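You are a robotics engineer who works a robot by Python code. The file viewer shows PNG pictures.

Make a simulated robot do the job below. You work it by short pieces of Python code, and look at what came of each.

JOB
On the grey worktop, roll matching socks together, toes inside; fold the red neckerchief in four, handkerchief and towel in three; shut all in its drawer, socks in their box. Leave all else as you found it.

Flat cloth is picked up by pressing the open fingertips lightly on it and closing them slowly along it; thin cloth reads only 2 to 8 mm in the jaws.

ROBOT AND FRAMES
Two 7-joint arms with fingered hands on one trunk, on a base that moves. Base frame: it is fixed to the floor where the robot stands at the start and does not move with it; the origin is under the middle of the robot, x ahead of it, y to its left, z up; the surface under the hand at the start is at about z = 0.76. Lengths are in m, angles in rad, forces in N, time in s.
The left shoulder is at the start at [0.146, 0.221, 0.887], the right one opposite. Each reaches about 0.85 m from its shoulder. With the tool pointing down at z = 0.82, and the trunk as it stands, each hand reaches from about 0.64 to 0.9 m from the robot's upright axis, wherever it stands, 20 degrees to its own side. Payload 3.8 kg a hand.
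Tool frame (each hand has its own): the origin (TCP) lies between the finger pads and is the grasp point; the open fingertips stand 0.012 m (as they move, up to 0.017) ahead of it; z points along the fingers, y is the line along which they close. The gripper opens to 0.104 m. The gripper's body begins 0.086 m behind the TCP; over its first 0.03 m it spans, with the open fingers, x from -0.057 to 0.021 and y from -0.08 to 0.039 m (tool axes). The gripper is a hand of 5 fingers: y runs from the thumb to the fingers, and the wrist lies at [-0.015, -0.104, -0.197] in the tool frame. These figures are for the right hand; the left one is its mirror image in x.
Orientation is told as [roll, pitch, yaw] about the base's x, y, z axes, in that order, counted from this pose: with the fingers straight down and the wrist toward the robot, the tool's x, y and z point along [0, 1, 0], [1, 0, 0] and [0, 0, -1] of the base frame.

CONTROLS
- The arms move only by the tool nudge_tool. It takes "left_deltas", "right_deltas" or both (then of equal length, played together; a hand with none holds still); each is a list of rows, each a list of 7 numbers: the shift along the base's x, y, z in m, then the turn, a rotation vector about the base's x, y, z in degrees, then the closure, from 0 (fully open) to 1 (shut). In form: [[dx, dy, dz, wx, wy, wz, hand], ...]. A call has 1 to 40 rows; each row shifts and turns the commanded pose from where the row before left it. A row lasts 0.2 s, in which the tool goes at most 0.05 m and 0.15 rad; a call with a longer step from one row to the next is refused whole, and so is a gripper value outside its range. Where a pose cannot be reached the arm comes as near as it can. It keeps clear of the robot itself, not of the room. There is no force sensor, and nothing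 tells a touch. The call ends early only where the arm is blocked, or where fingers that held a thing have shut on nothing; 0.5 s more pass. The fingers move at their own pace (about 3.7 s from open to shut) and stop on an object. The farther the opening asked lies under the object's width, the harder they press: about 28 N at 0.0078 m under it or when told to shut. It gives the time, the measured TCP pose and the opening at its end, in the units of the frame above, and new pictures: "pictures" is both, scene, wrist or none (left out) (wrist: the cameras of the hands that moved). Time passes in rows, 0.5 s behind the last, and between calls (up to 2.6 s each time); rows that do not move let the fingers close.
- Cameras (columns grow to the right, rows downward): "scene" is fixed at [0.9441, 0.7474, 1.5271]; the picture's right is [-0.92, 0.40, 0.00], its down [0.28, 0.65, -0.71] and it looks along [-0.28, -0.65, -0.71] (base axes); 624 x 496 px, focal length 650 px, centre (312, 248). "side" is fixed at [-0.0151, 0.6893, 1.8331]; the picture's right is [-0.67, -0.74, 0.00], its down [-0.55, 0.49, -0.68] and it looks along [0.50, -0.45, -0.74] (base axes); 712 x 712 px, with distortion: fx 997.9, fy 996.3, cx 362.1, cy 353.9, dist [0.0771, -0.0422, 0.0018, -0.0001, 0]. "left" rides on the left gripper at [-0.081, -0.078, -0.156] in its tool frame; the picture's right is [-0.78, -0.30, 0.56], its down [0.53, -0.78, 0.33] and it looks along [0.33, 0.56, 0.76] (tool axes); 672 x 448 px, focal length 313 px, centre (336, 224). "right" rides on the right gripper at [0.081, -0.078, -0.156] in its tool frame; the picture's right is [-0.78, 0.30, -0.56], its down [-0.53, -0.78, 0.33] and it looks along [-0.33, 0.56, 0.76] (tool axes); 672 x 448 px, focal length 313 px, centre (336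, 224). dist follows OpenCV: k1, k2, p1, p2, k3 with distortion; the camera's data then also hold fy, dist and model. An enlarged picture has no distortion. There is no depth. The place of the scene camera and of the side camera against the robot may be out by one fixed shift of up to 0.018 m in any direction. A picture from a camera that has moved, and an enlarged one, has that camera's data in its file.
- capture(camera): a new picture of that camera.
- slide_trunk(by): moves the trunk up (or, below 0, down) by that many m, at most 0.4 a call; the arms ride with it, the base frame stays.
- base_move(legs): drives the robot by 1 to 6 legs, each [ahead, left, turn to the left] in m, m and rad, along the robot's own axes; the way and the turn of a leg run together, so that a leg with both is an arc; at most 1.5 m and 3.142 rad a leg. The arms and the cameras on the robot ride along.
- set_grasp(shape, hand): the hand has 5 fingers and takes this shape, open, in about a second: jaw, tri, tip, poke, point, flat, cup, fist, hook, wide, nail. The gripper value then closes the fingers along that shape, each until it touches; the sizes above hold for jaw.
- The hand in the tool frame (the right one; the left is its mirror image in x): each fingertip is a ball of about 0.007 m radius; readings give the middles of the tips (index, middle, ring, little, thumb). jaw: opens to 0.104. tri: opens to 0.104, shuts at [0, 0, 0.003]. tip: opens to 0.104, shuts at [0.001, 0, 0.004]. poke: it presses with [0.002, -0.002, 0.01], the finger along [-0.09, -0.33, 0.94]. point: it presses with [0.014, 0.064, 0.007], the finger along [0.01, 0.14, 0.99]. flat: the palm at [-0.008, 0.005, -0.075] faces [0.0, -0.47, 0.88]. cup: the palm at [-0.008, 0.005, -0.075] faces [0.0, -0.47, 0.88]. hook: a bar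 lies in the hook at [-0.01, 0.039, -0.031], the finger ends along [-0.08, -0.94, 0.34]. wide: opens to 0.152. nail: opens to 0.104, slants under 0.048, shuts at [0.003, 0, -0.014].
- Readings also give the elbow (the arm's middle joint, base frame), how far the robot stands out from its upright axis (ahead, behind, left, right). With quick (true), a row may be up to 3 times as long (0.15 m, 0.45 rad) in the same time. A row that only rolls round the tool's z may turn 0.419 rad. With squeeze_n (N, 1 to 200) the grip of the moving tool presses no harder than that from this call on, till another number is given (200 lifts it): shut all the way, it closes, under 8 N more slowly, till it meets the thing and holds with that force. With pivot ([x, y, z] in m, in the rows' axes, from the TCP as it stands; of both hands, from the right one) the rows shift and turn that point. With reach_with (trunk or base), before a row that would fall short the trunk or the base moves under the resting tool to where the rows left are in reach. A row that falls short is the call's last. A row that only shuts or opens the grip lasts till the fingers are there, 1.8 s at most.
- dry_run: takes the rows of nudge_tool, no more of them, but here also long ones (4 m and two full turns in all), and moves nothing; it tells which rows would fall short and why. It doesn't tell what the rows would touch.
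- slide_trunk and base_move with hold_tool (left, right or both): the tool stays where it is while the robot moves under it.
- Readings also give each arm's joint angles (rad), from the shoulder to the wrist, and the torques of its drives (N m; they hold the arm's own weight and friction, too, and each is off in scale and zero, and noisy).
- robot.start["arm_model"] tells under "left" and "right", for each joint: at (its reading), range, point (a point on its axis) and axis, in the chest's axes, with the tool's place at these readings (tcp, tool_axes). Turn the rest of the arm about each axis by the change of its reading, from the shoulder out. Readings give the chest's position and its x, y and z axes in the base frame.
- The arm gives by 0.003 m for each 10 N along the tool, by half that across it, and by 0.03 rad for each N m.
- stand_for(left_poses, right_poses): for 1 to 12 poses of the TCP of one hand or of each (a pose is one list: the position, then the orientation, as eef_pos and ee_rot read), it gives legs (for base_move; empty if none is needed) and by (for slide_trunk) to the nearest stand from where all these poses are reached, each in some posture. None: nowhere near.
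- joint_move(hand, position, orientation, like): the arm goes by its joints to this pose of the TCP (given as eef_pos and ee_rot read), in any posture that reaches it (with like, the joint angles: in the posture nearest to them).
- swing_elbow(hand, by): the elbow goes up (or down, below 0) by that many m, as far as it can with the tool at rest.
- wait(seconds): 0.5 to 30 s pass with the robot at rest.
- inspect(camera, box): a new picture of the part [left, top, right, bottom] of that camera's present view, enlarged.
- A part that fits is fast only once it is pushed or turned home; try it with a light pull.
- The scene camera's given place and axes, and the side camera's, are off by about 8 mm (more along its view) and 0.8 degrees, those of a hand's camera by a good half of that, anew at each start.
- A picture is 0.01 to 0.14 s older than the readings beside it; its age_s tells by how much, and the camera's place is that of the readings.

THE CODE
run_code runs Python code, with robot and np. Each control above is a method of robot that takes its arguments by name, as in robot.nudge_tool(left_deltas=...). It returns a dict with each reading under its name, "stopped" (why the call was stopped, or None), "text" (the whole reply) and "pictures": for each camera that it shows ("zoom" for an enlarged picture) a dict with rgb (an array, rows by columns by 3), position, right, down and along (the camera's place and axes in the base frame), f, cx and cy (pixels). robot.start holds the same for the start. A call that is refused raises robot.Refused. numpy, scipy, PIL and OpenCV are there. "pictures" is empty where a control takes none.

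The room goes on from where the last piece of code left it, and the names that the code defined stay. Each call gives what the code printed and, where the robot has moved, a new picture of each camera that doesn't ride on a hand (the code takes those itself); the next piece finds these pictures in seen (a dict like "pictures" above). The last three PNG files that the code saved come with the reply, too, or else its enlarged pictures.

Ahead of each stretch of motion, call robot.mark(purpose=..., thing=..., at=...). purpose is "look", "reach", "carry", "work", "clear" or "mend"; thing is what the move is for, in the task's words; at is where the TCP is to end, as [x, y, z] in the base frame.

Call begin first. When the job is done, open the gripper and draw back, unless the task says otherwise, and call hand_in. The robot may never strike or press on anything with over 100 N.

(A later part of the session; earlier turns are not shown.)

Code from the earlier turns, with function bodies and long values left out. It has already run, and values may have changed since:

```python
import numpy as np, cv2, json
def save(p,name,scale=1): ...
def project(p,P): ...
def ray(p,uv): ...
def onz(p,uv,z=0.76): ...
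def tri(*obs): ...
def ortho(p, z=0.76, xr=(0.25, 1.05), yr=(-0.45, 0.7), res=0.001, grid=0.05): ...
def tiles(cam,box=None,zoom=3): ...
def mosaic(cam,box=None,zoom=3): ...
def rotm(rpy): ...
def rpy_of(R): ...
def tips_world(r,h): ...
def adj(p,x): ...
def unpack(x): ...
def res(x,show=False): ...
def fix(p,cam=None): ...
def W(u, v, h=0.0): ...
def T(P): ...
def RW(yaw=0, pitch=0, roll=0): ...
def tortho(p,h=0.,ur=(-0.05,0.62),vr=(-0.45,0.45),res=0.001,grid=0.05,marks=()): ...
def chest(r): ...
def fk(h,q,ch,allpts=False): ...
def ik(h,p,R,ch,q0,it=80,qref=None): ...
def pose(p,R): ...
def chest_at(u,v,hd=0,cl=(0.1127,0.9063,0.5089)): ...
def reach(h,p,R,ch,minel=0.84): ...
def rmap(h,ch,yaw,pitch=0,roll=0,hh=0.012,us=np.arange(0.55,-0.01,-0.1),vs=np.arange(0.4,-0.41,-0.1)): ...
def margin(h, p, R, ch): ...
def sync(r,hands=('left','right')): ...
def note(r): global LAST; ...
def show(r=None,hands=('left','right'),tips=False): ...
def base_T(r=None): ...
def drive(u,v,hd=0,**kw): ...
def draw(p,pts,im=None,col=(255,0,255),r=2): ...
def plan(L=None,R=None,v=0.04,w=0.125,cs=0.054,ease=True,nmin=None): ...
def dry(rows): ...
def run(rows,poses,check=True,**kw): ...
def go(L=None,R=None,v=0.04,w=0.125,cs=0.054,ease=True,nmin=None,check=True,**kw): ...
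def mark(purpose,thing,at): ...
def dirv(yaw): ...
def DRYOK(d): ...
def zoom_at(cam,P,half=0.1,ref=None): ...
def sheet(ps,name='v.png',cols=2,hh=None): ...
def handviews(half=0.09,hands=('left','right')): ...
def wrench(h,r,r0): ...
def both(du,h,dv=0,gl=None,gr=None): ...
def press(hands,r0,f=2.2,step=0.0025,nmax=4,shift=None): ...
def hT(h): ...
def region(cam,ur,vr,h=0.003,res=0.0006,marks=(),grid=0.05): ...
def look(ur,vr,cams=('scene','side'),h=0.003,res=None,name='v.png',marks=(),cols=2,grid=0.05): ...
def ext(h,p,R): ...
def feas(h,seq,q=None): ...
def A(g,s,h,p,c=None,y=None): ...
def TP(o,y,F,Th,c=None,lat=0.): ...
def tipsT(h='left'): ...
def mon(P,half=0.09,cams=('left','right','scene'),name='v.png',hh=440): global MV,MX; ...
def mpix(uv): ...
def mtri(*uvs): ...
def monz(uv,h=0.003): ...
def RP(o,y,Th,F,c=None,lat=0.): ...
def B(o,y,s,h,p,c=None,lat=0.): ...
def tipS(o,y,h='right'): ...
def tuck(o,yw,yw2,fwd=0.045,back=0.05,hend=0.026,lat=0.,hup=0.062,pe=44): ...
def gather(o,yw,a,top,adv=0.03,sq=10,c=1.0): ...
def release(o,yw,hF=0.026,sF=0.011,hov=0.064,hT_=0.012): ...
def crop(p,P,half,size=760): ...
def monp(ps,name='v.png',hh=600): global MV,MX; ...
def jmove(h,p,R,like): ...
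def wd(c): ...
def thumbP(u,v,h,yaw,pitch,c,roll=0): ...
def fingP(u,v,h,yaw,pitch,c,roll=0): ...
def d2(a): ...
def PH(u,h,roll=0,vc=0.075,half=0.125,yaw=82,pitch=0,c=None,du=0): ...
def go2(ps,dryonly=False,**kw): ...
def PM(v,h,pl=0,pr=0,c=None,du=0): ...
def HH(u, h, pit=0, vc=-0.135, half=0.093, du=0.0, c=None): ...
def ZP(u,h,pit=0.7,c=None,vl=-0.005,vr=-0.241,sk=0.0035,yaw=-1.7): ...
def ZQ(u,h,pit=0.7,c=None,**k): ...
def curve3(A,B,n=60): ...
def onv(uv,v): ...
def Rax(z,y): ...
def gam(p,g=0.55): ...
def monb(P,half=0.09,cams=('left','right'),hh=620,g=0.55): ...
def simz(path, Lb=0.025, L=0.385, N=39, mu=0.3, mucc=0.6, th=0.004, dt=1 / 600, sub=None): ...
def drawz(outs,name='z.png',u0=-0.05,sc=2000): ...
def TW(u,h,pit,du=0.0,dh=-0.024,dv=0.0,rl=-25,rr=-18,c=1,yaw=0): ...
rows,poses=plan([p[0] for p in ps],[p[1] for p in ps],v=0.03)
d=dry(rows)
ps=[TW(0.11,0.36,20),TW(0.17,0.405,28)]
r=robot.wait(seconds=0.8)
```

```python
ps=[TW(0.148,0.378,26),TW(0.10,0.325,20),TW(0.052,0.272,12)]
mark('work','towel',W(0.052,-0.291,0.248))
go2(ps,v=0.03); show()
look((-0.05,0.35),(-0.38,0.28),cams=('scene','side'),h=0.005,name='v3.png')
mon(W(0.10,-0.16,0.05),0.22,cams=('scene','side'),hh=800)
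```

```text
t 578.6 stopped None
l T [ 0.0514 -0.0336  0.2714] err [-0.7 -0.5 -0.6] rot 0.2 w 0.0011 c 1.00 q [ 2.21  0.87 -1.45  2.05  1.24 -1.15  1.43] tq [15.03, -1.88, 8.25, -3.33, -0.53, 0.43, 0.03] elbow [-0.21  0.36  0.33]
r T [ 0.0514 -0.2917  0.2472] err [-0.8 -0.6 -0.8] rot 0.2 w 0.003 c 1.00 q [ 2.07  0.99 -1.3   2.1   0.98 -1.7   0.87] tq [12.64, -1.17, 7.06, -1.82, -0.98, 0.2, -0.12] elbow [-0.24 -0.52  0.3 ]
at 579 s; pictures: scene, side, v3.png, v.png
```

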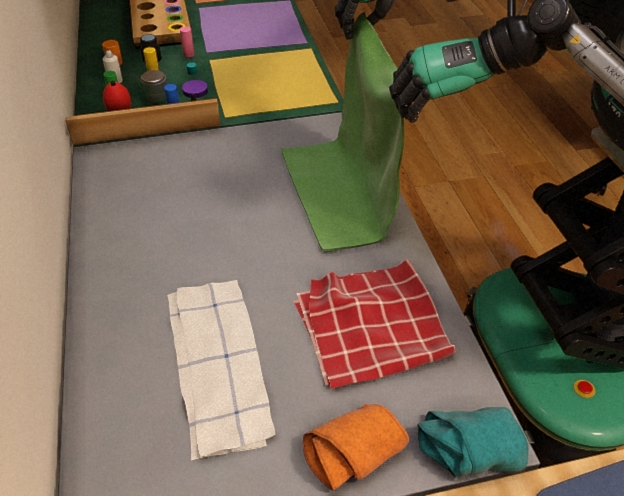

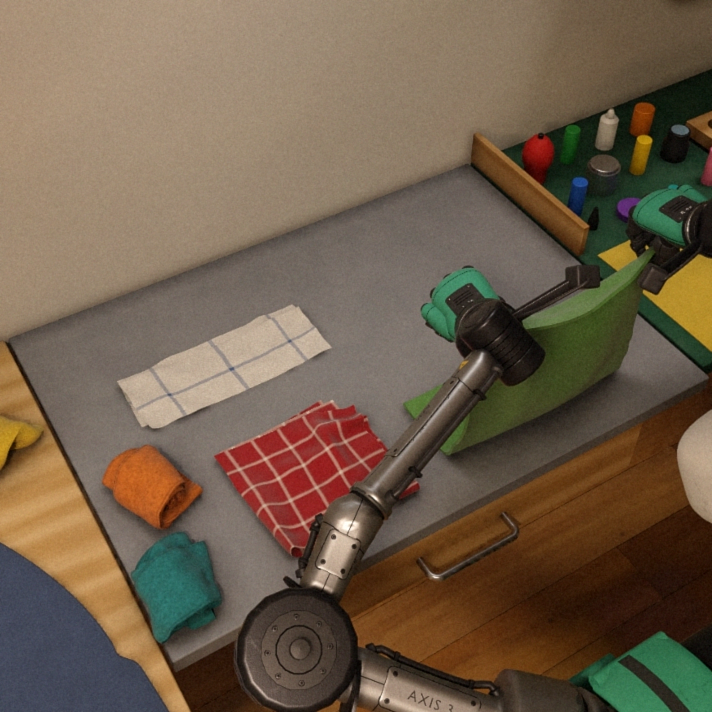

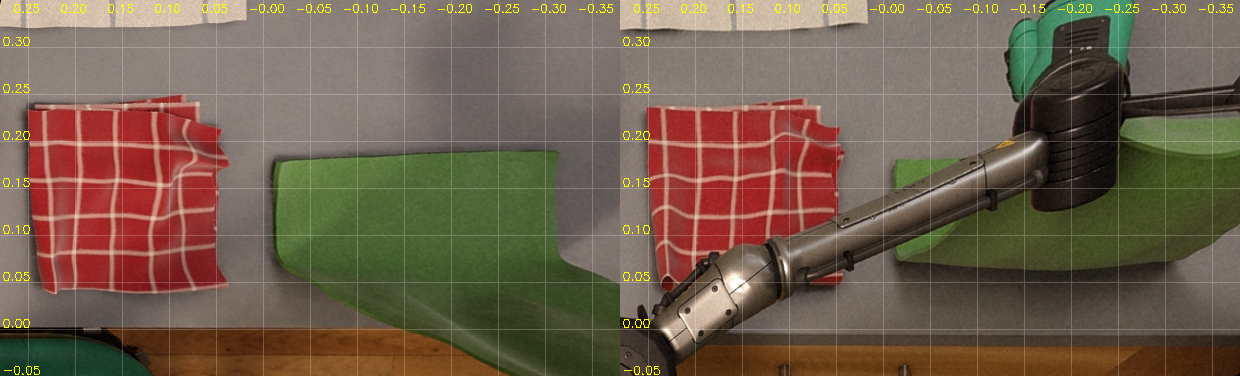

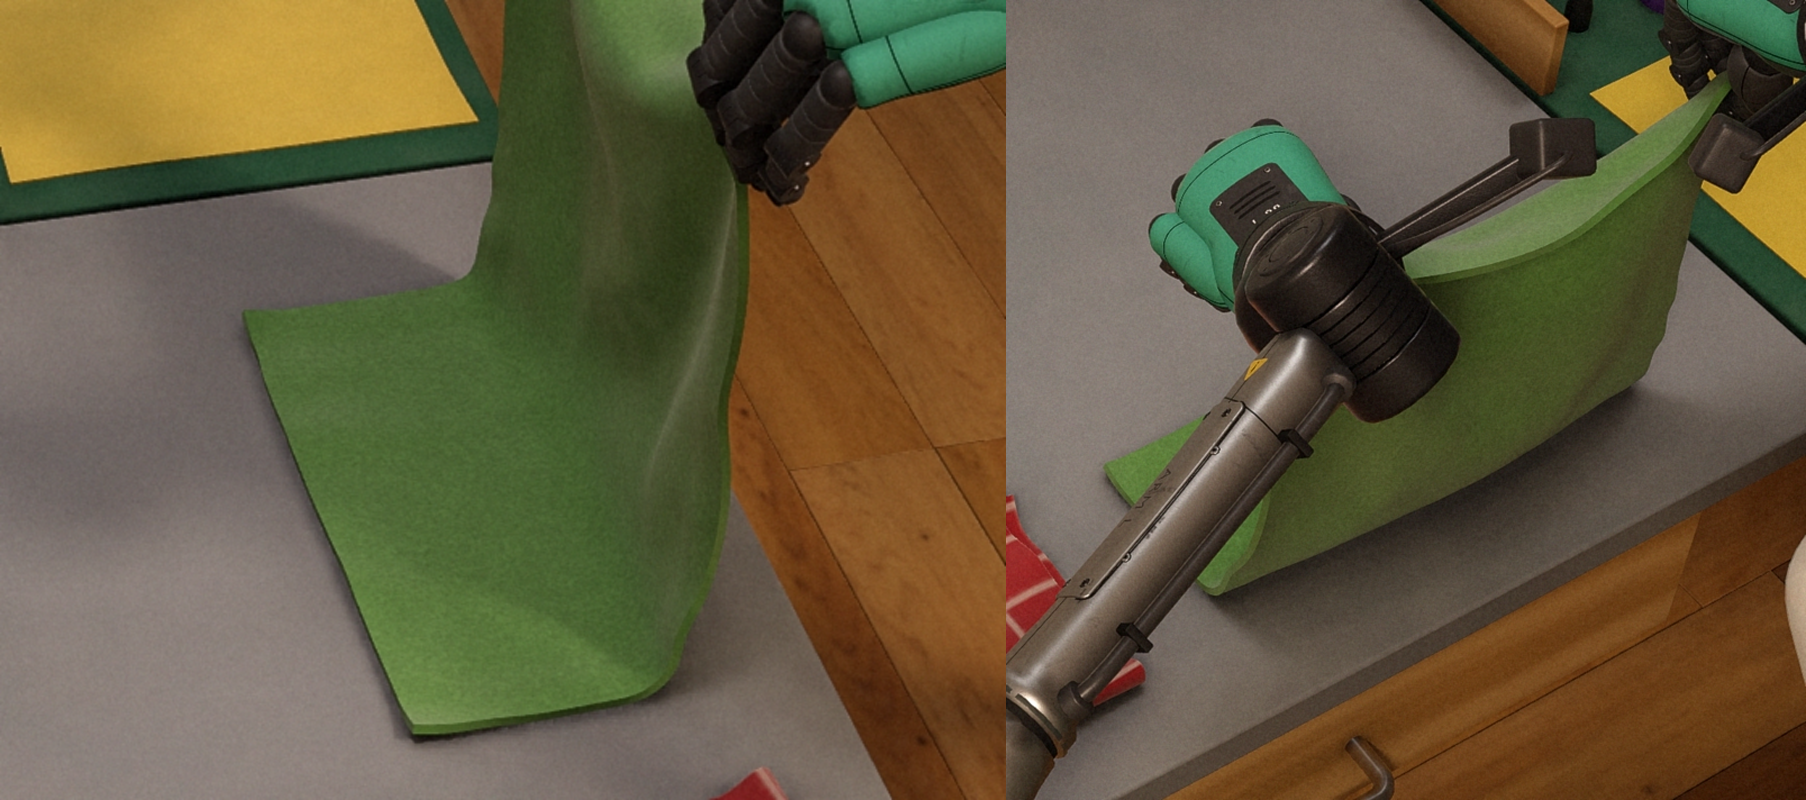

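```python
pre=[(0,0.17,0.405),(0.3,0.148,0.378),(0.8,0.10,0.325),(1.3,0.052,0.272),(1.8,0.052,0.272)]
def trial(st,lbs=(0.018,0.023,0.028),mu=0.25):
    path=pre+[(1.8+0.6*(i+1),*p) for i,p in enumerate(st)]
    outs=[simz(path,Lb=lb,L=0.375,N=51,mu=mu,dt=1/1200) for lb in lbs]
    for o in outs:
        print('start hem %.3f'%o[3][-1,0],end=' | ')
        for x in (o[7],o[-1]):
            du=np.diff(x[:,0]); tp=np.nonzero(du[1:]*du[:-1]<0)[0]+1; print('turns',x[tp,0].round(3),'end %.3f'%x[-1,0],end=' | ')
        print()
    return outs
o=trial([(0.10,0.268),(0.15,0.24),(0.19,0.195),(0.20,0.14),(0.17,0.11),(0.12,0.075),(0.07,0.03),(0.07,0.03)])
drawz([x[3:] for x in o],u0=0.0)
```

```text
start hem 0.173 | turns [0.216 0.078] end 0.173 | turns [0.201 0.076] end 0.173 | 
start hem 0.174 | turns [0.215 0.076] end 0.175 | turns [0.195 0.073] end 0.175 | 
start hem 0.176 | turns [0.207 0.072] end 0.177 | turns [0.184 0.065] end 0.176 |
at 579 s; pictures: z.png
```

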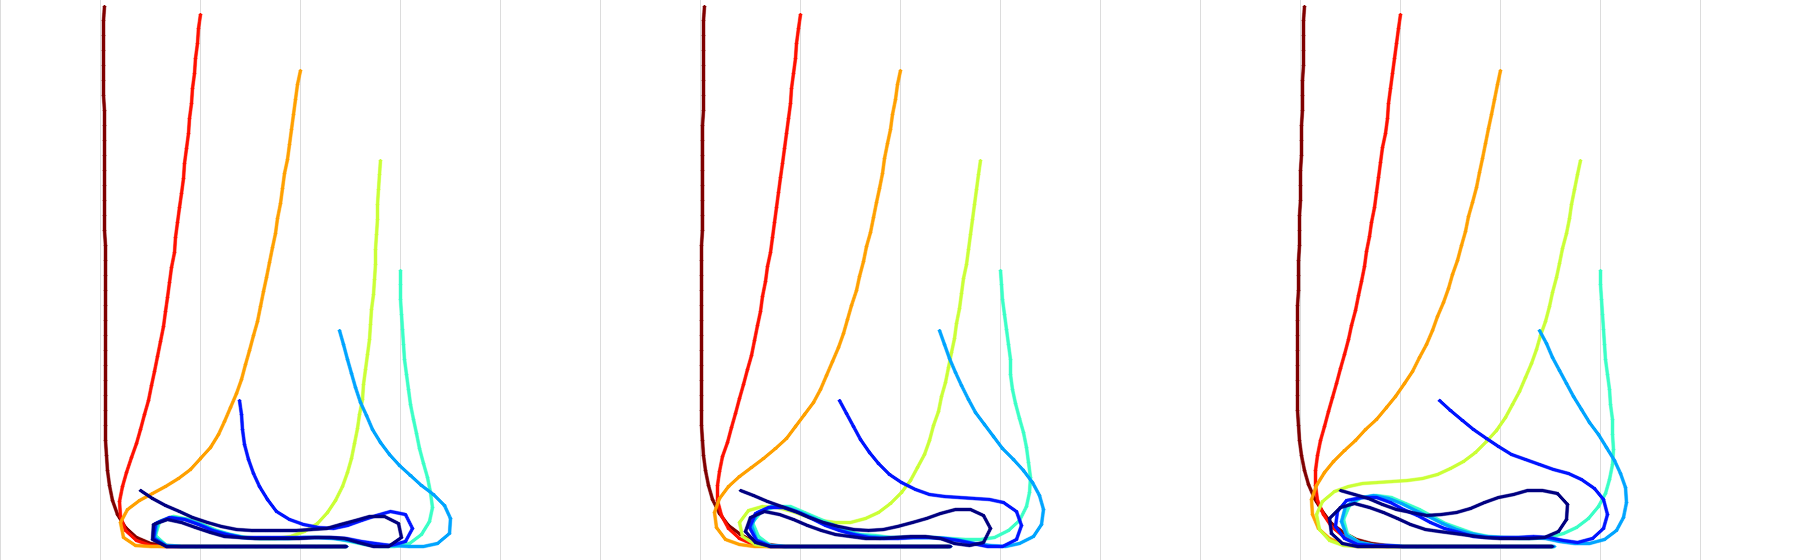

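```python
o=trial([(0.085,0.255),(0.125,0.22),(0.162,0.175),(0.178,0.13),(0.155,0.105),(0.11,0.07),(0.06,0.03),(0.06,0.03)])
drawz([x[3:] for x in o],u0=0.0)
```

```text
start hem 0.173 | turns [0.188 0.055] end 0.173 | turns [0.171 0.054] end 0.173 | 
start hem 0.174 | turns [0.185 0.055] end 0.175 | turns [0.169 0.053] end 0.175 | 
start hem 0.176 | turns [0.178 0.179 0.052] end 0.177 | turns [0.162 0.048] end 0.177 |
at 579 s; pictures: z.png
```

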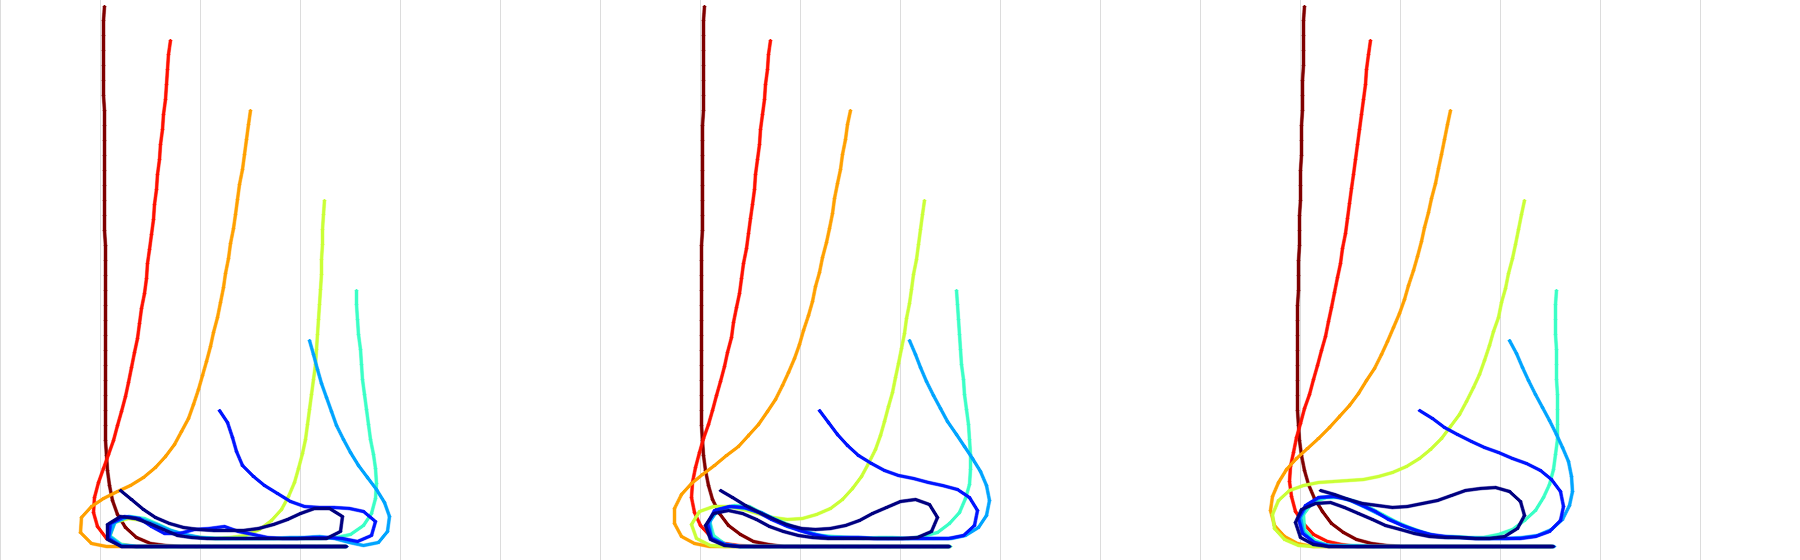

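```python
def TW2(u,h,pit,du=0.008,dh=-0.024,vl=-0.027,vr=-0.290,rl=-25,rr=-18,c=1):
    return ((W(u,vl,h),RW(0,pit,rl),c),(W(u+du,vr,h+dh),RW(0,pit,rr),c))
ps=[TW2(0.089,0.255,10,vl=-0.031),TW2(0.13,0.22,10,vl=-0.029),TW2(0.166,0.175,12),TW2(0.177,0.148,14)]
go2(ps,v=0.025); show()
look((-0.05,0.35),(-0.38,0.28),cams=('scene','side'),h=0.008,name='v3.png')
mon(W(0.12,-0.16,0.04),0.22,cams=('scene','side'),hh=800)
```

```text
t 582.1 stopped None
l T [ 0.1756 -0.0275  0.1475] err [-1.4 -0.2 -0.5] rot 0.2 w 0.0011 c 1.00 q [ 1.96  0.73 -1.6   1.7   0.98 -0.81  1.34] tq [17.72, 0.02, 9.87, -1.4, -0.49, 0.51, 0.11] elbow [-0.18  0.32  0.28]
r T [ 0.1842 -0.2904  0.1236] err [-0.8 -0.2 -0.4] rot 0.1 w 0.003 c 1.00 q [ 1.85  0.8  -1.46  1.7   0.68 -1.33  0.89] tq [16.57, 0.99, 7.95, 0.3, -1.06, 0.27, -0.07] elbow [-0.19 -0.48  0.26]
at 583 s; pictures: scene, side, v3.png, v.png
```

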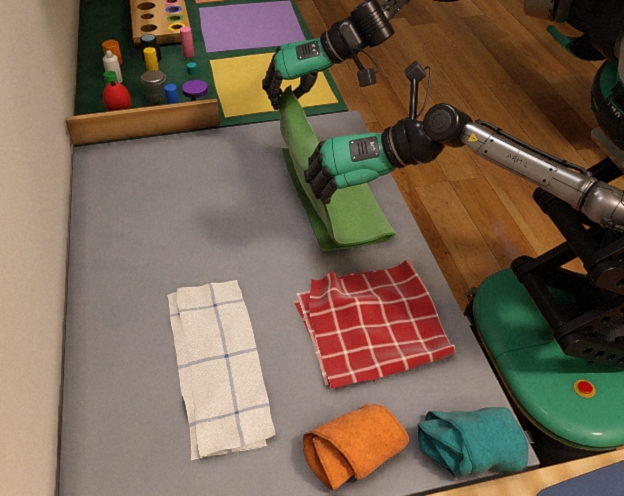

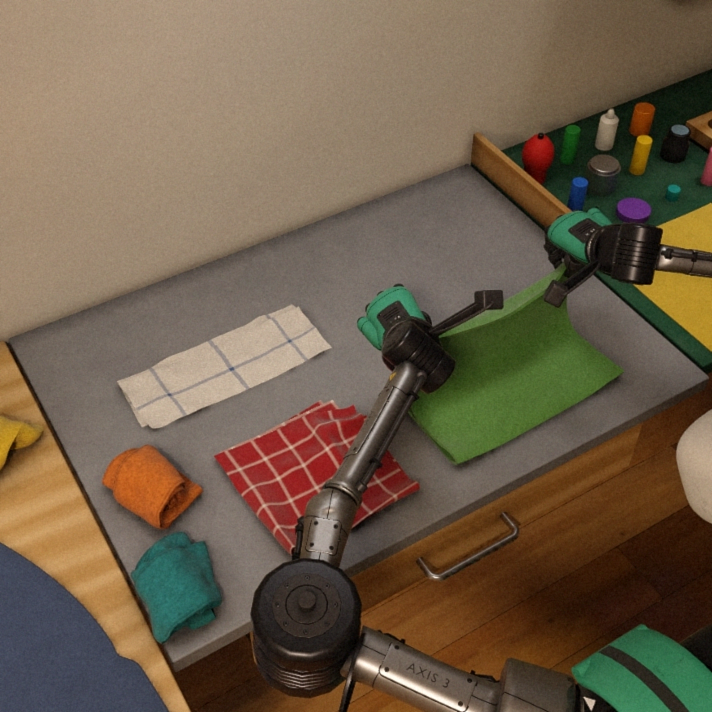

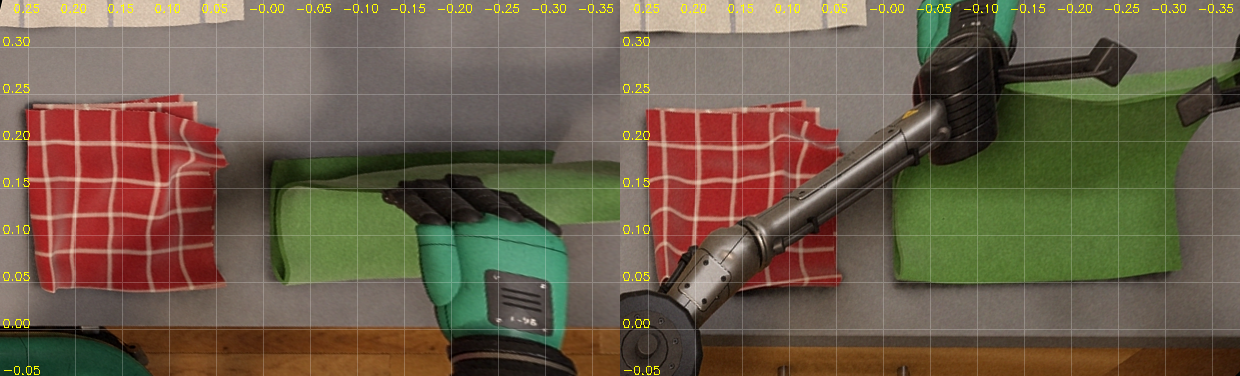

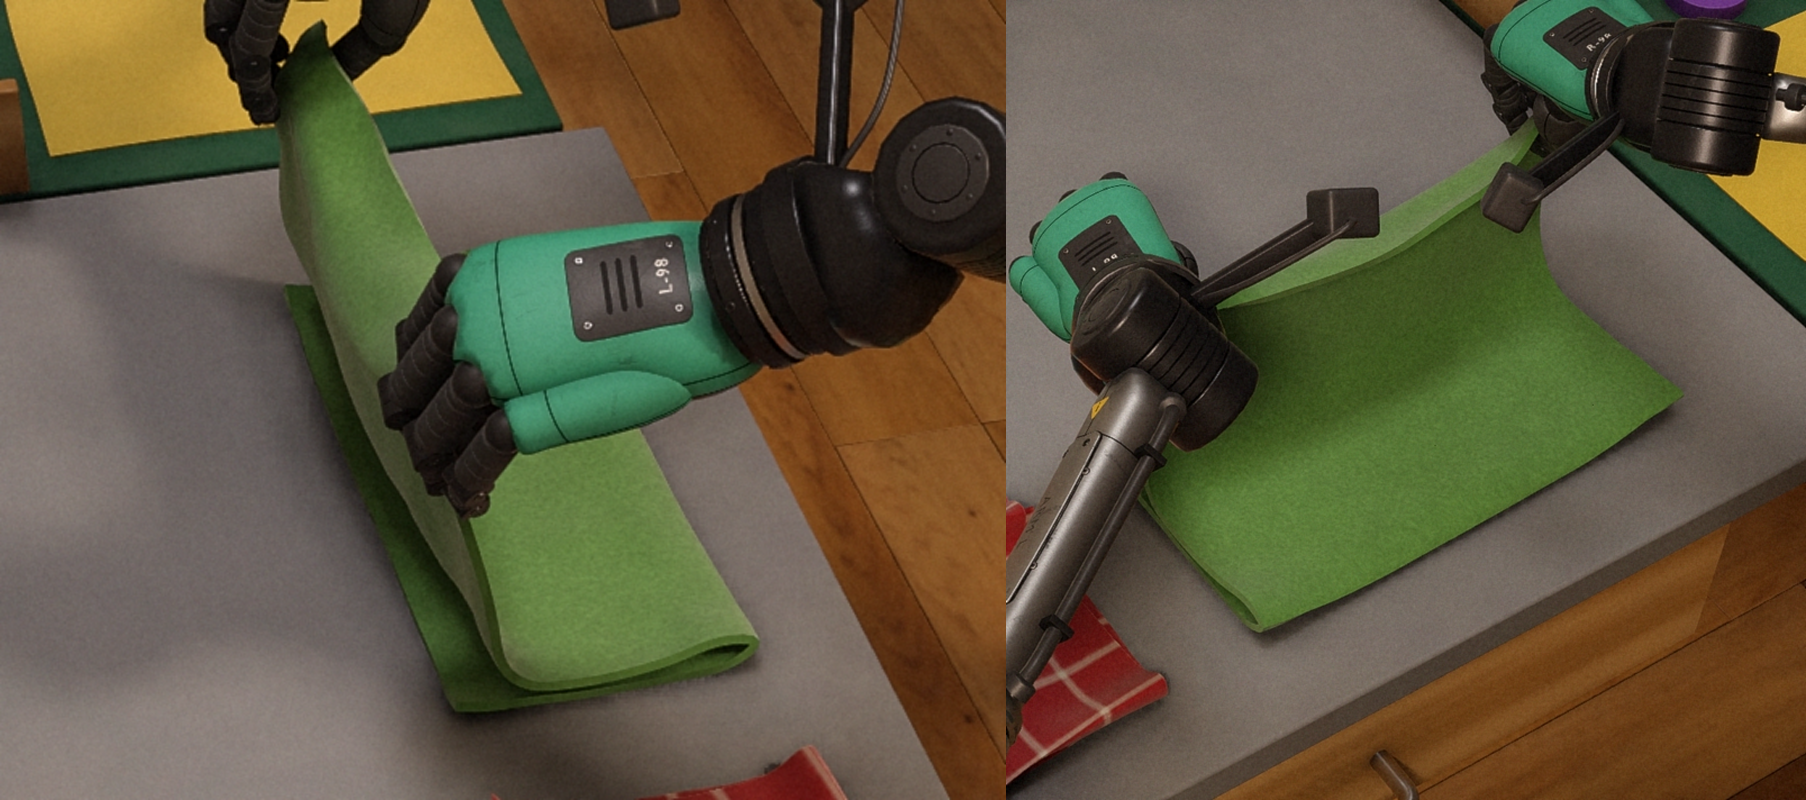

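```python
ps=[TW2(0.188,0.128,15,du=0.008,dh=-0.024),TW2(0.165,0.107,20,du=0.014,dh=-0.022,vl=-0.025),TW2(0.115,0.075,28,du=0.026,dh=-0.014,vl=-0.023),TW2(0.070,0.042,35,du=0.032,dh=-0.004,vl=-0.022)]
rows,poses=plan([p[0] for p in ps],[p[1] for p in ps],v=0.022); d=dry(rows)
print(len(rows['left']),DRYOK(d),np.linalg.norm(poses['left'][0]-poses['right'][0],axis=1).round(3))
go2(ps,v=0.022); show()
look((-0.05,0.35),(-0.38,0.28),cams=('scene','side'),h=0.012,name='v3.png')
mon(W(0.12,-0.16,0.02),0.22,cams=('scene','side'),hh=800)
a=robot.capture(camera='left')['pictures']['left']; b=robot.capture(camera='right')['pictures']['right']
sheet([gam(a,0.7),gam(b,0.7)],'v4.png',cols=2,hh=620)
```

```text
9 True [0.264 0.264 0.265 0.266 0.267 0.268 0.269 0.269 0.27  0.27 ]
t 584.8 stopped None
l T [ 0.0692 -0.0221  0.0419] err [-0.8  0.1 -0.1] rot 0.2 w 0.0011 c 1.00 q [ 1.47  0.96 -1.6   2.19 -0.2  -0.91  1.94] tq [13.05, 1.49, 8.14, 1.15, -0.68, -0.05, 0.06] elbow [-0.24  0.37  0.18]
r T [ 0.1011 -0.2897  0.0383] err [-0.8  0.4  0.3] rot 0.2 w 0.003 c 1.00 q [ 1.57  1.03 -1.64  2.16 -0.07 -1.37  1.44] tq [12.31, 2.02, 6.89, 1.36, -1.33, -0.12, -0.04] elbow [-0.25 -0.52  0.21]
at 585 s; pictures: scene, side, v3.png, v.png, v4.png
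```

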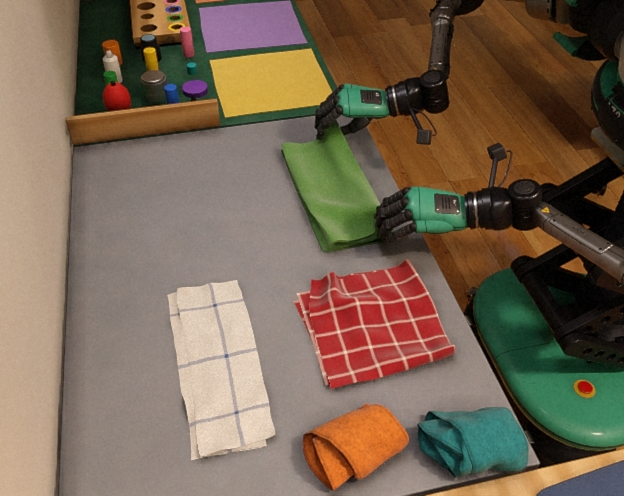

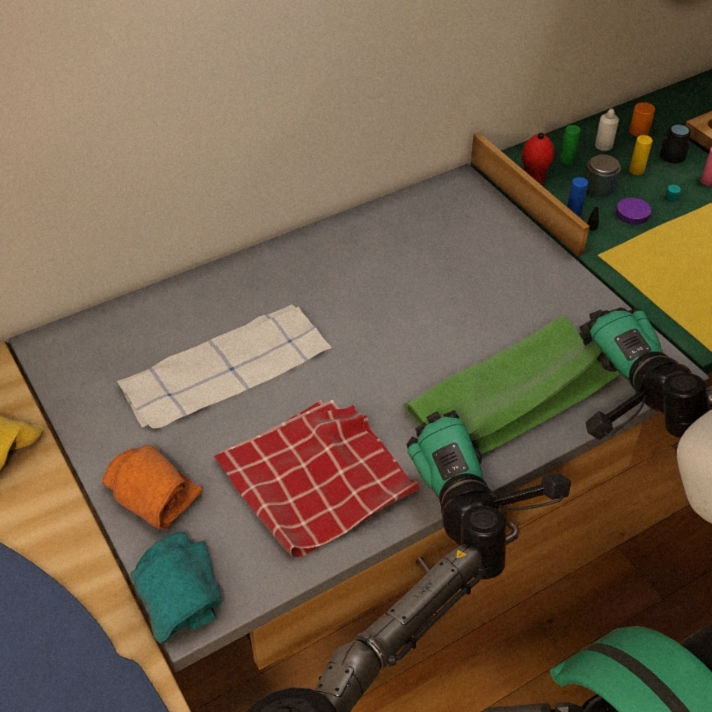

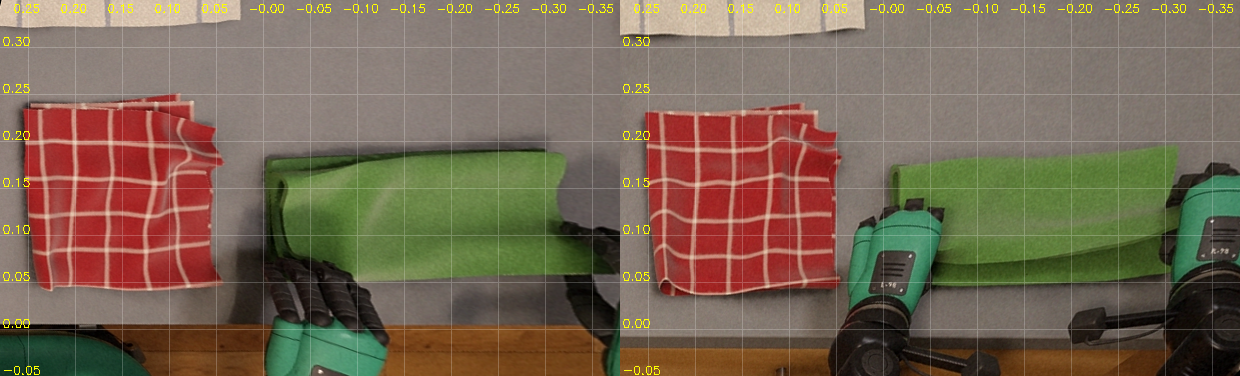

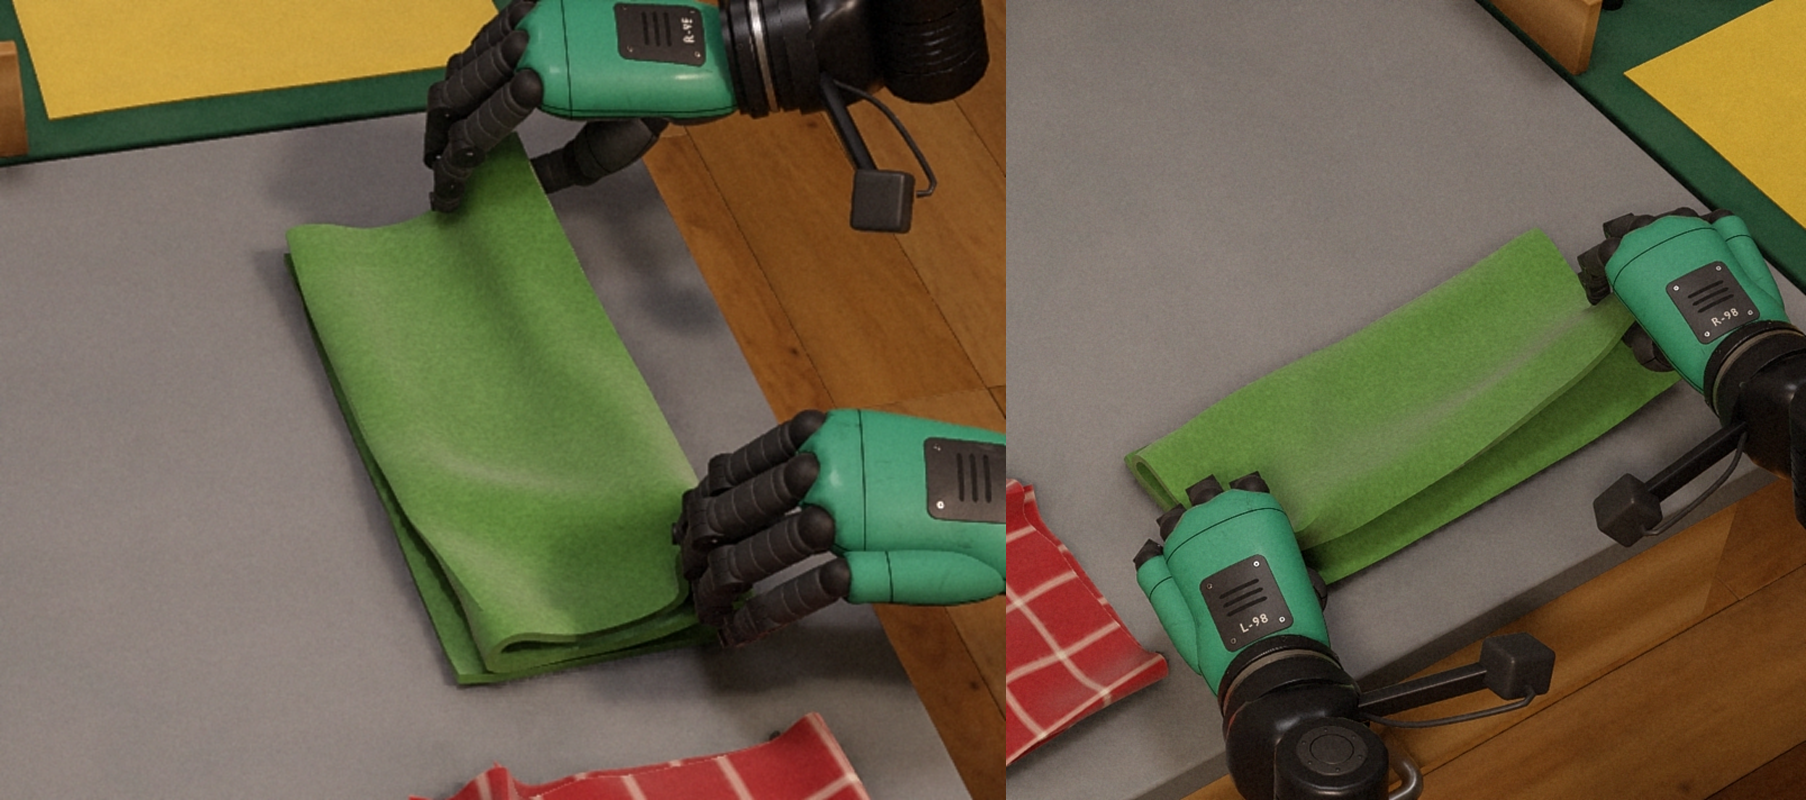

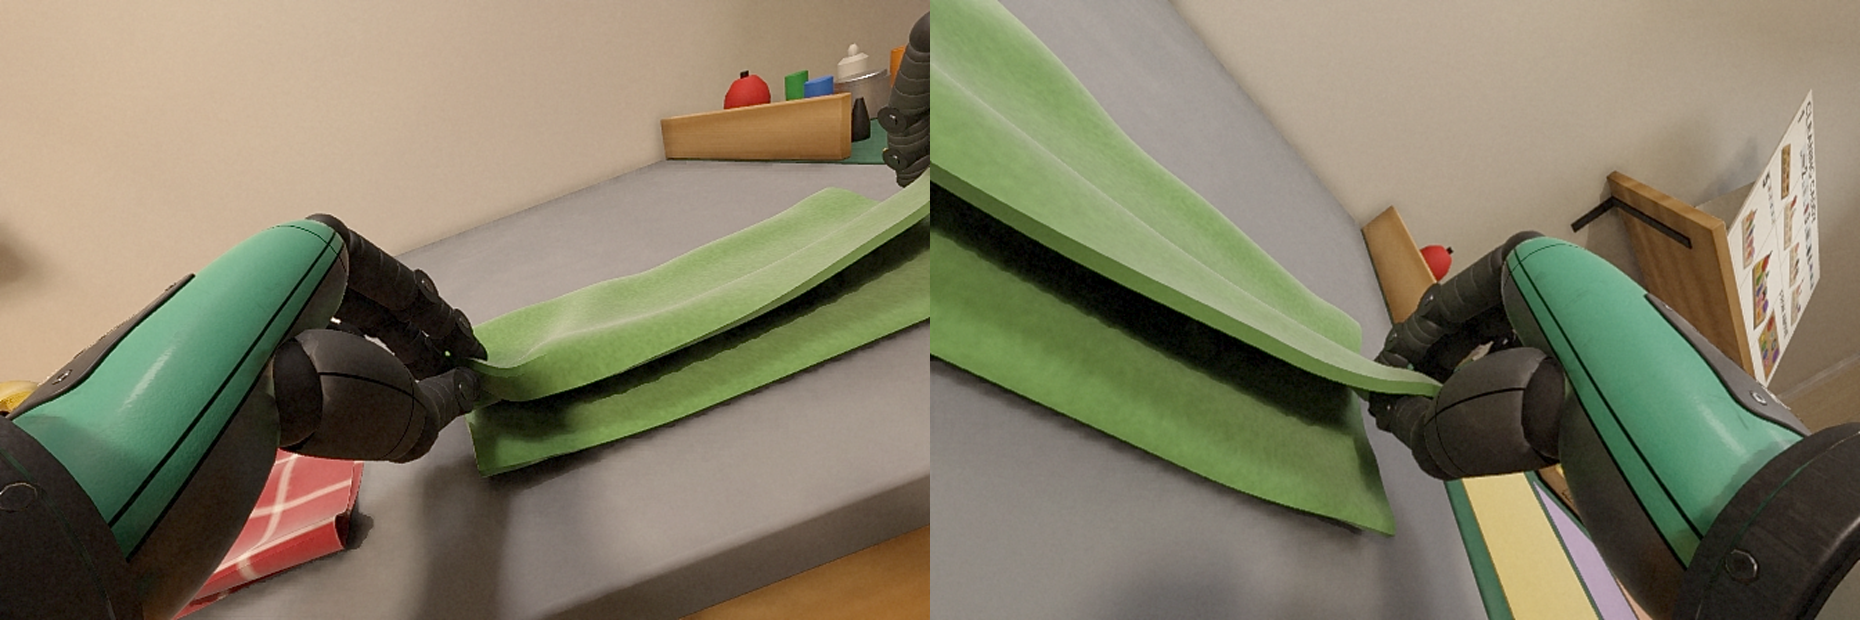

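```python
ps=[((W(0.061,-0.022,0.029),RW(0,30,-20),1),(W(0.094,-0.290,0.027),RW(0,30,-14),1))]
go2(ps,v=0.012)
mark('clear','towel',W(0.06,-0.29,0.08))
ps=[(fingP(0.069,-0.022,0.028,0,18,0.86,-15),fingP(0.102,-0.290,0.026,0,18,0.86,-10)),
    (fingP(0.069,-0.022,0.0245,0,0,0.55,-8),fingP(0.102,-0.290,0.0225,0,-2,0.5,-4))]
go2(ps,v=0.012,cs=0.05); show()
ps=[(fingP(0.06,-0.022,0.075,0,5,0.55,-5),fingP(0.09,-0.285,0.075,0,5,0.5,0))]
go2(ps,v=0.03)
look((-0.05,0.35),(-0.38,0.28),cams=('scene','side'),h=0.012,name='v3.png')
mon(W(0.12,-0.16,0.02),0.22,cams=('scene','side'),hh=800)
a=robot.capture(camera='left')['pictures']['left']; b=robot.capture(camera='right')['pictures']['right']
sheet([gam(a,0.7),gam(b,0.7)],'v4.png',cols=2,hh=620)
```

```text
t 588.9 stopped None
l T [ 0.0378 -0.0214  0.029 ] err [-0.7  0.2  0.5] rot 0.2 w 0.0486 c 0.55 q [ 1.76  0.75 -1.57  2.05  0.85 -1.28  1.46] tq [15.27, -0.31, 8.51, -0.59, -0.63, 0.1, 0.09] elbow [-0.18  0.33  0.24]
r T [ 0.0687 -0.2894  0.0284] err [-0.4  0.4  0.8] rot 0.3 w 0.0505 c 0.50 q [ 1.73  1.08 -1.5   2.    0.94 -1.24  0.98] tq [13.59, 1.28, 7.6, 0.59, -0.79, 0.35, -0.03] elbow [-0.25 -0.53  0.24]
at 590 s; pictures: scene, side, v3.png, v.png, v4.png
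```

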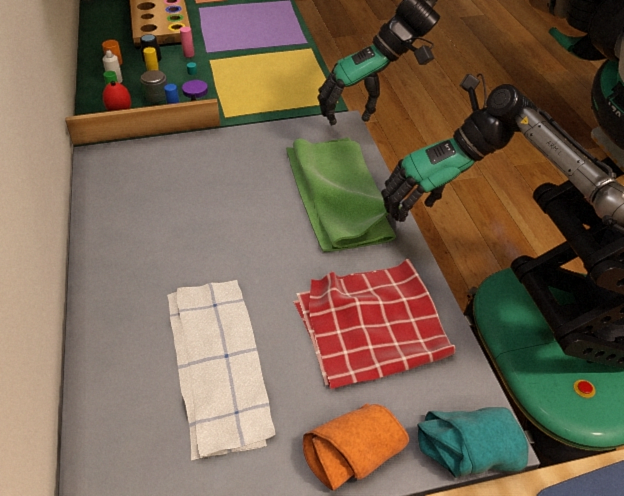

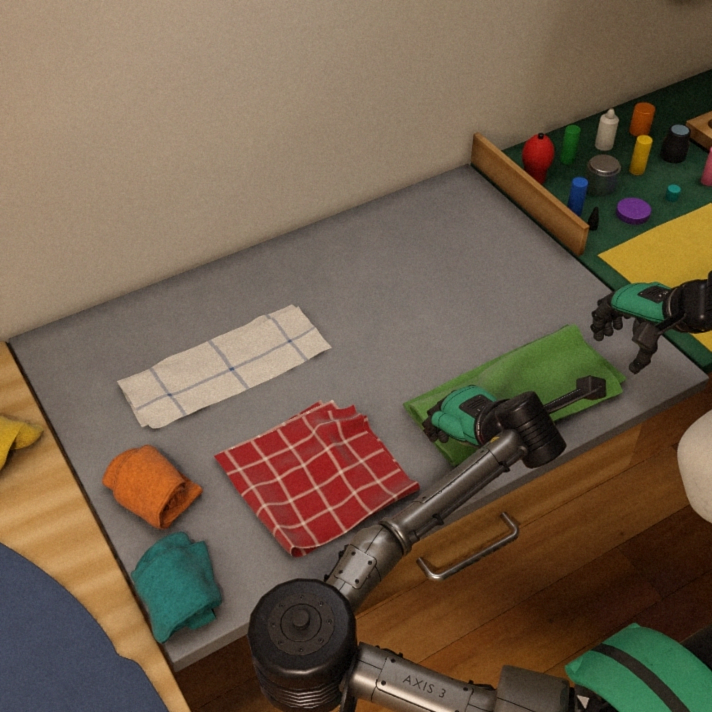

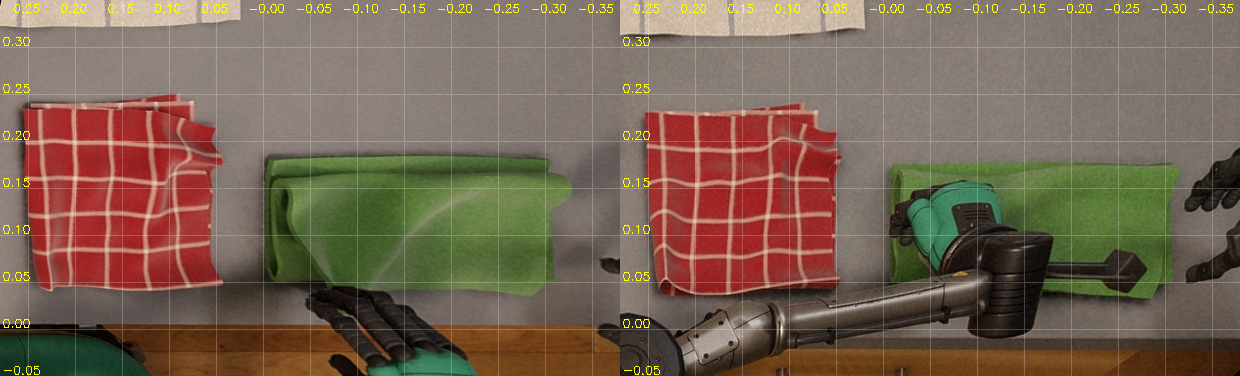

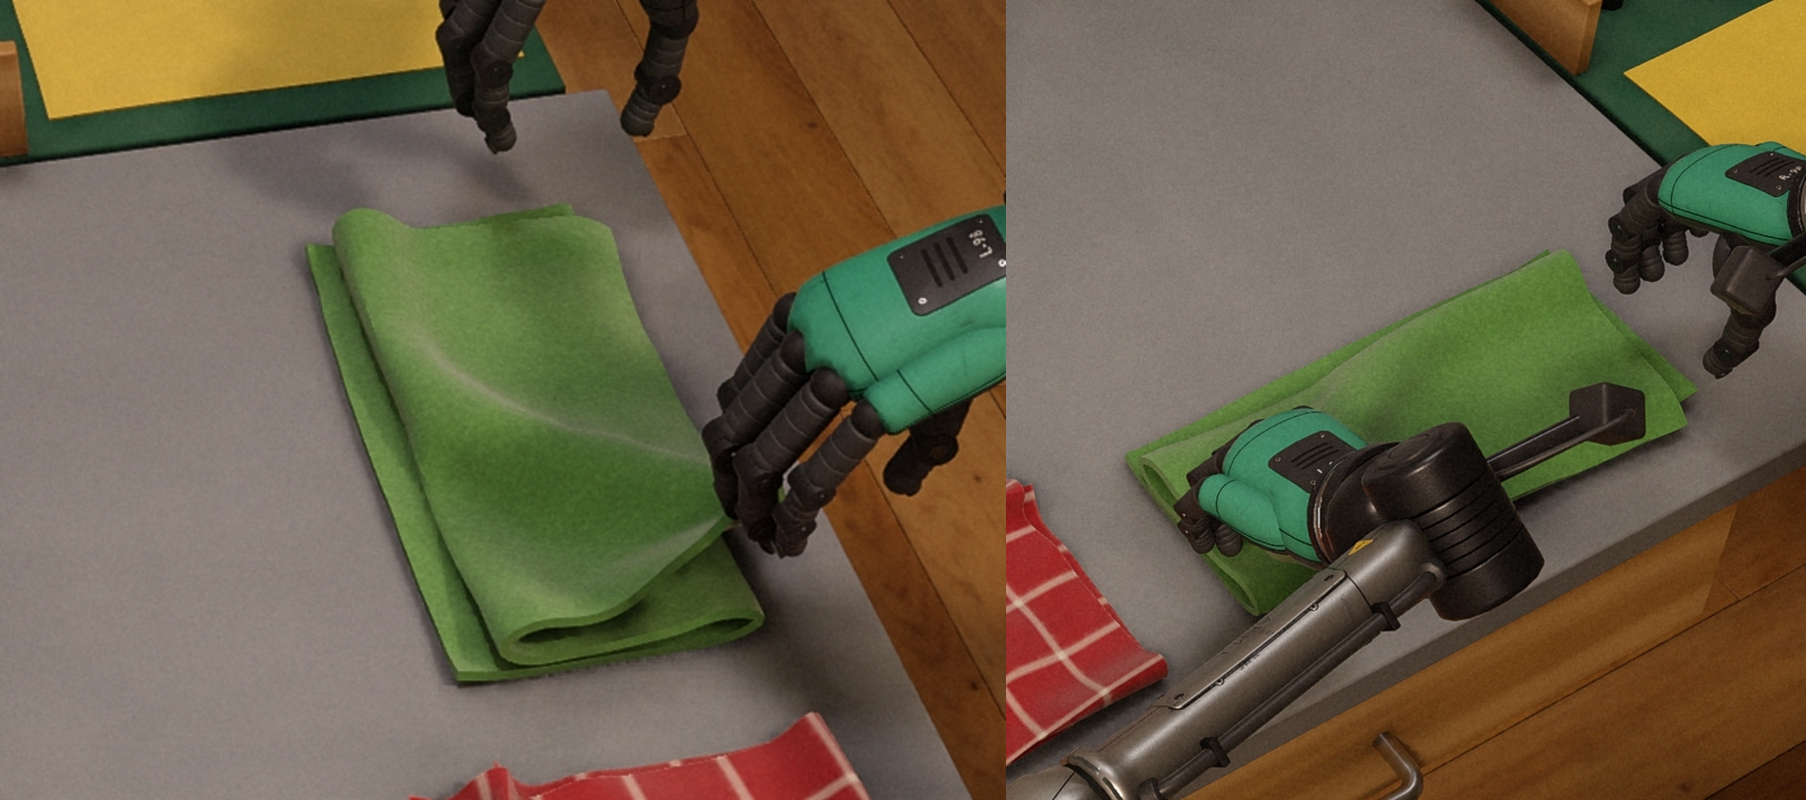

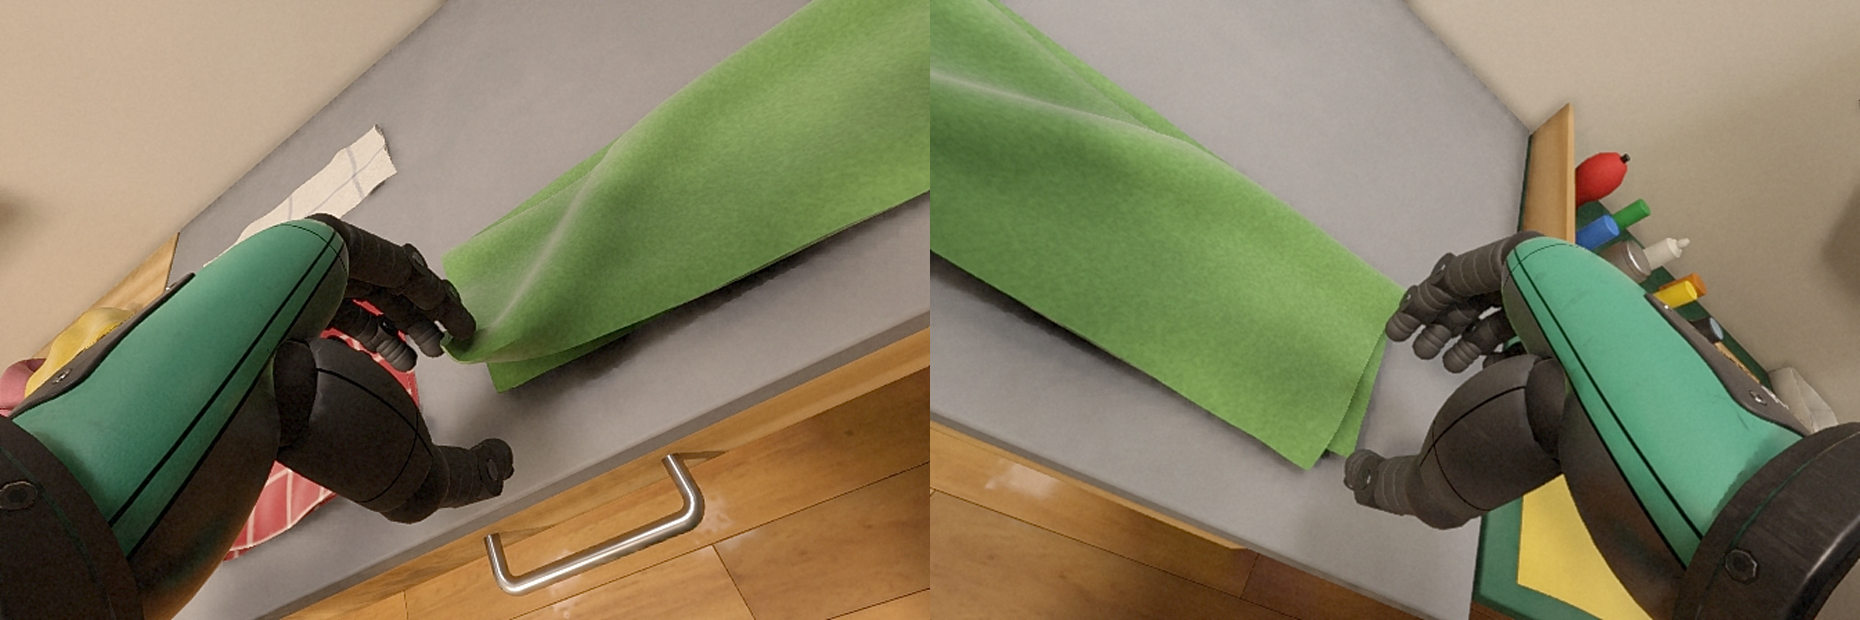

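```python
print(tipsT('left'))
monb(W(0.06,-0.025,0.07),0.04,cams=('left','scene'),hh=700)
```

```text
[[ 0.0581 -0.0278  0.0749]
 [ 0.0589 -0.011   0.0728]
 [ 0.0595  0.0061  0.0759]
 [ 0.0617  0.0224  0.0861]
 [-0.0029 -0.0212  0.0698]]
at 590 s; pictures: v.png
```

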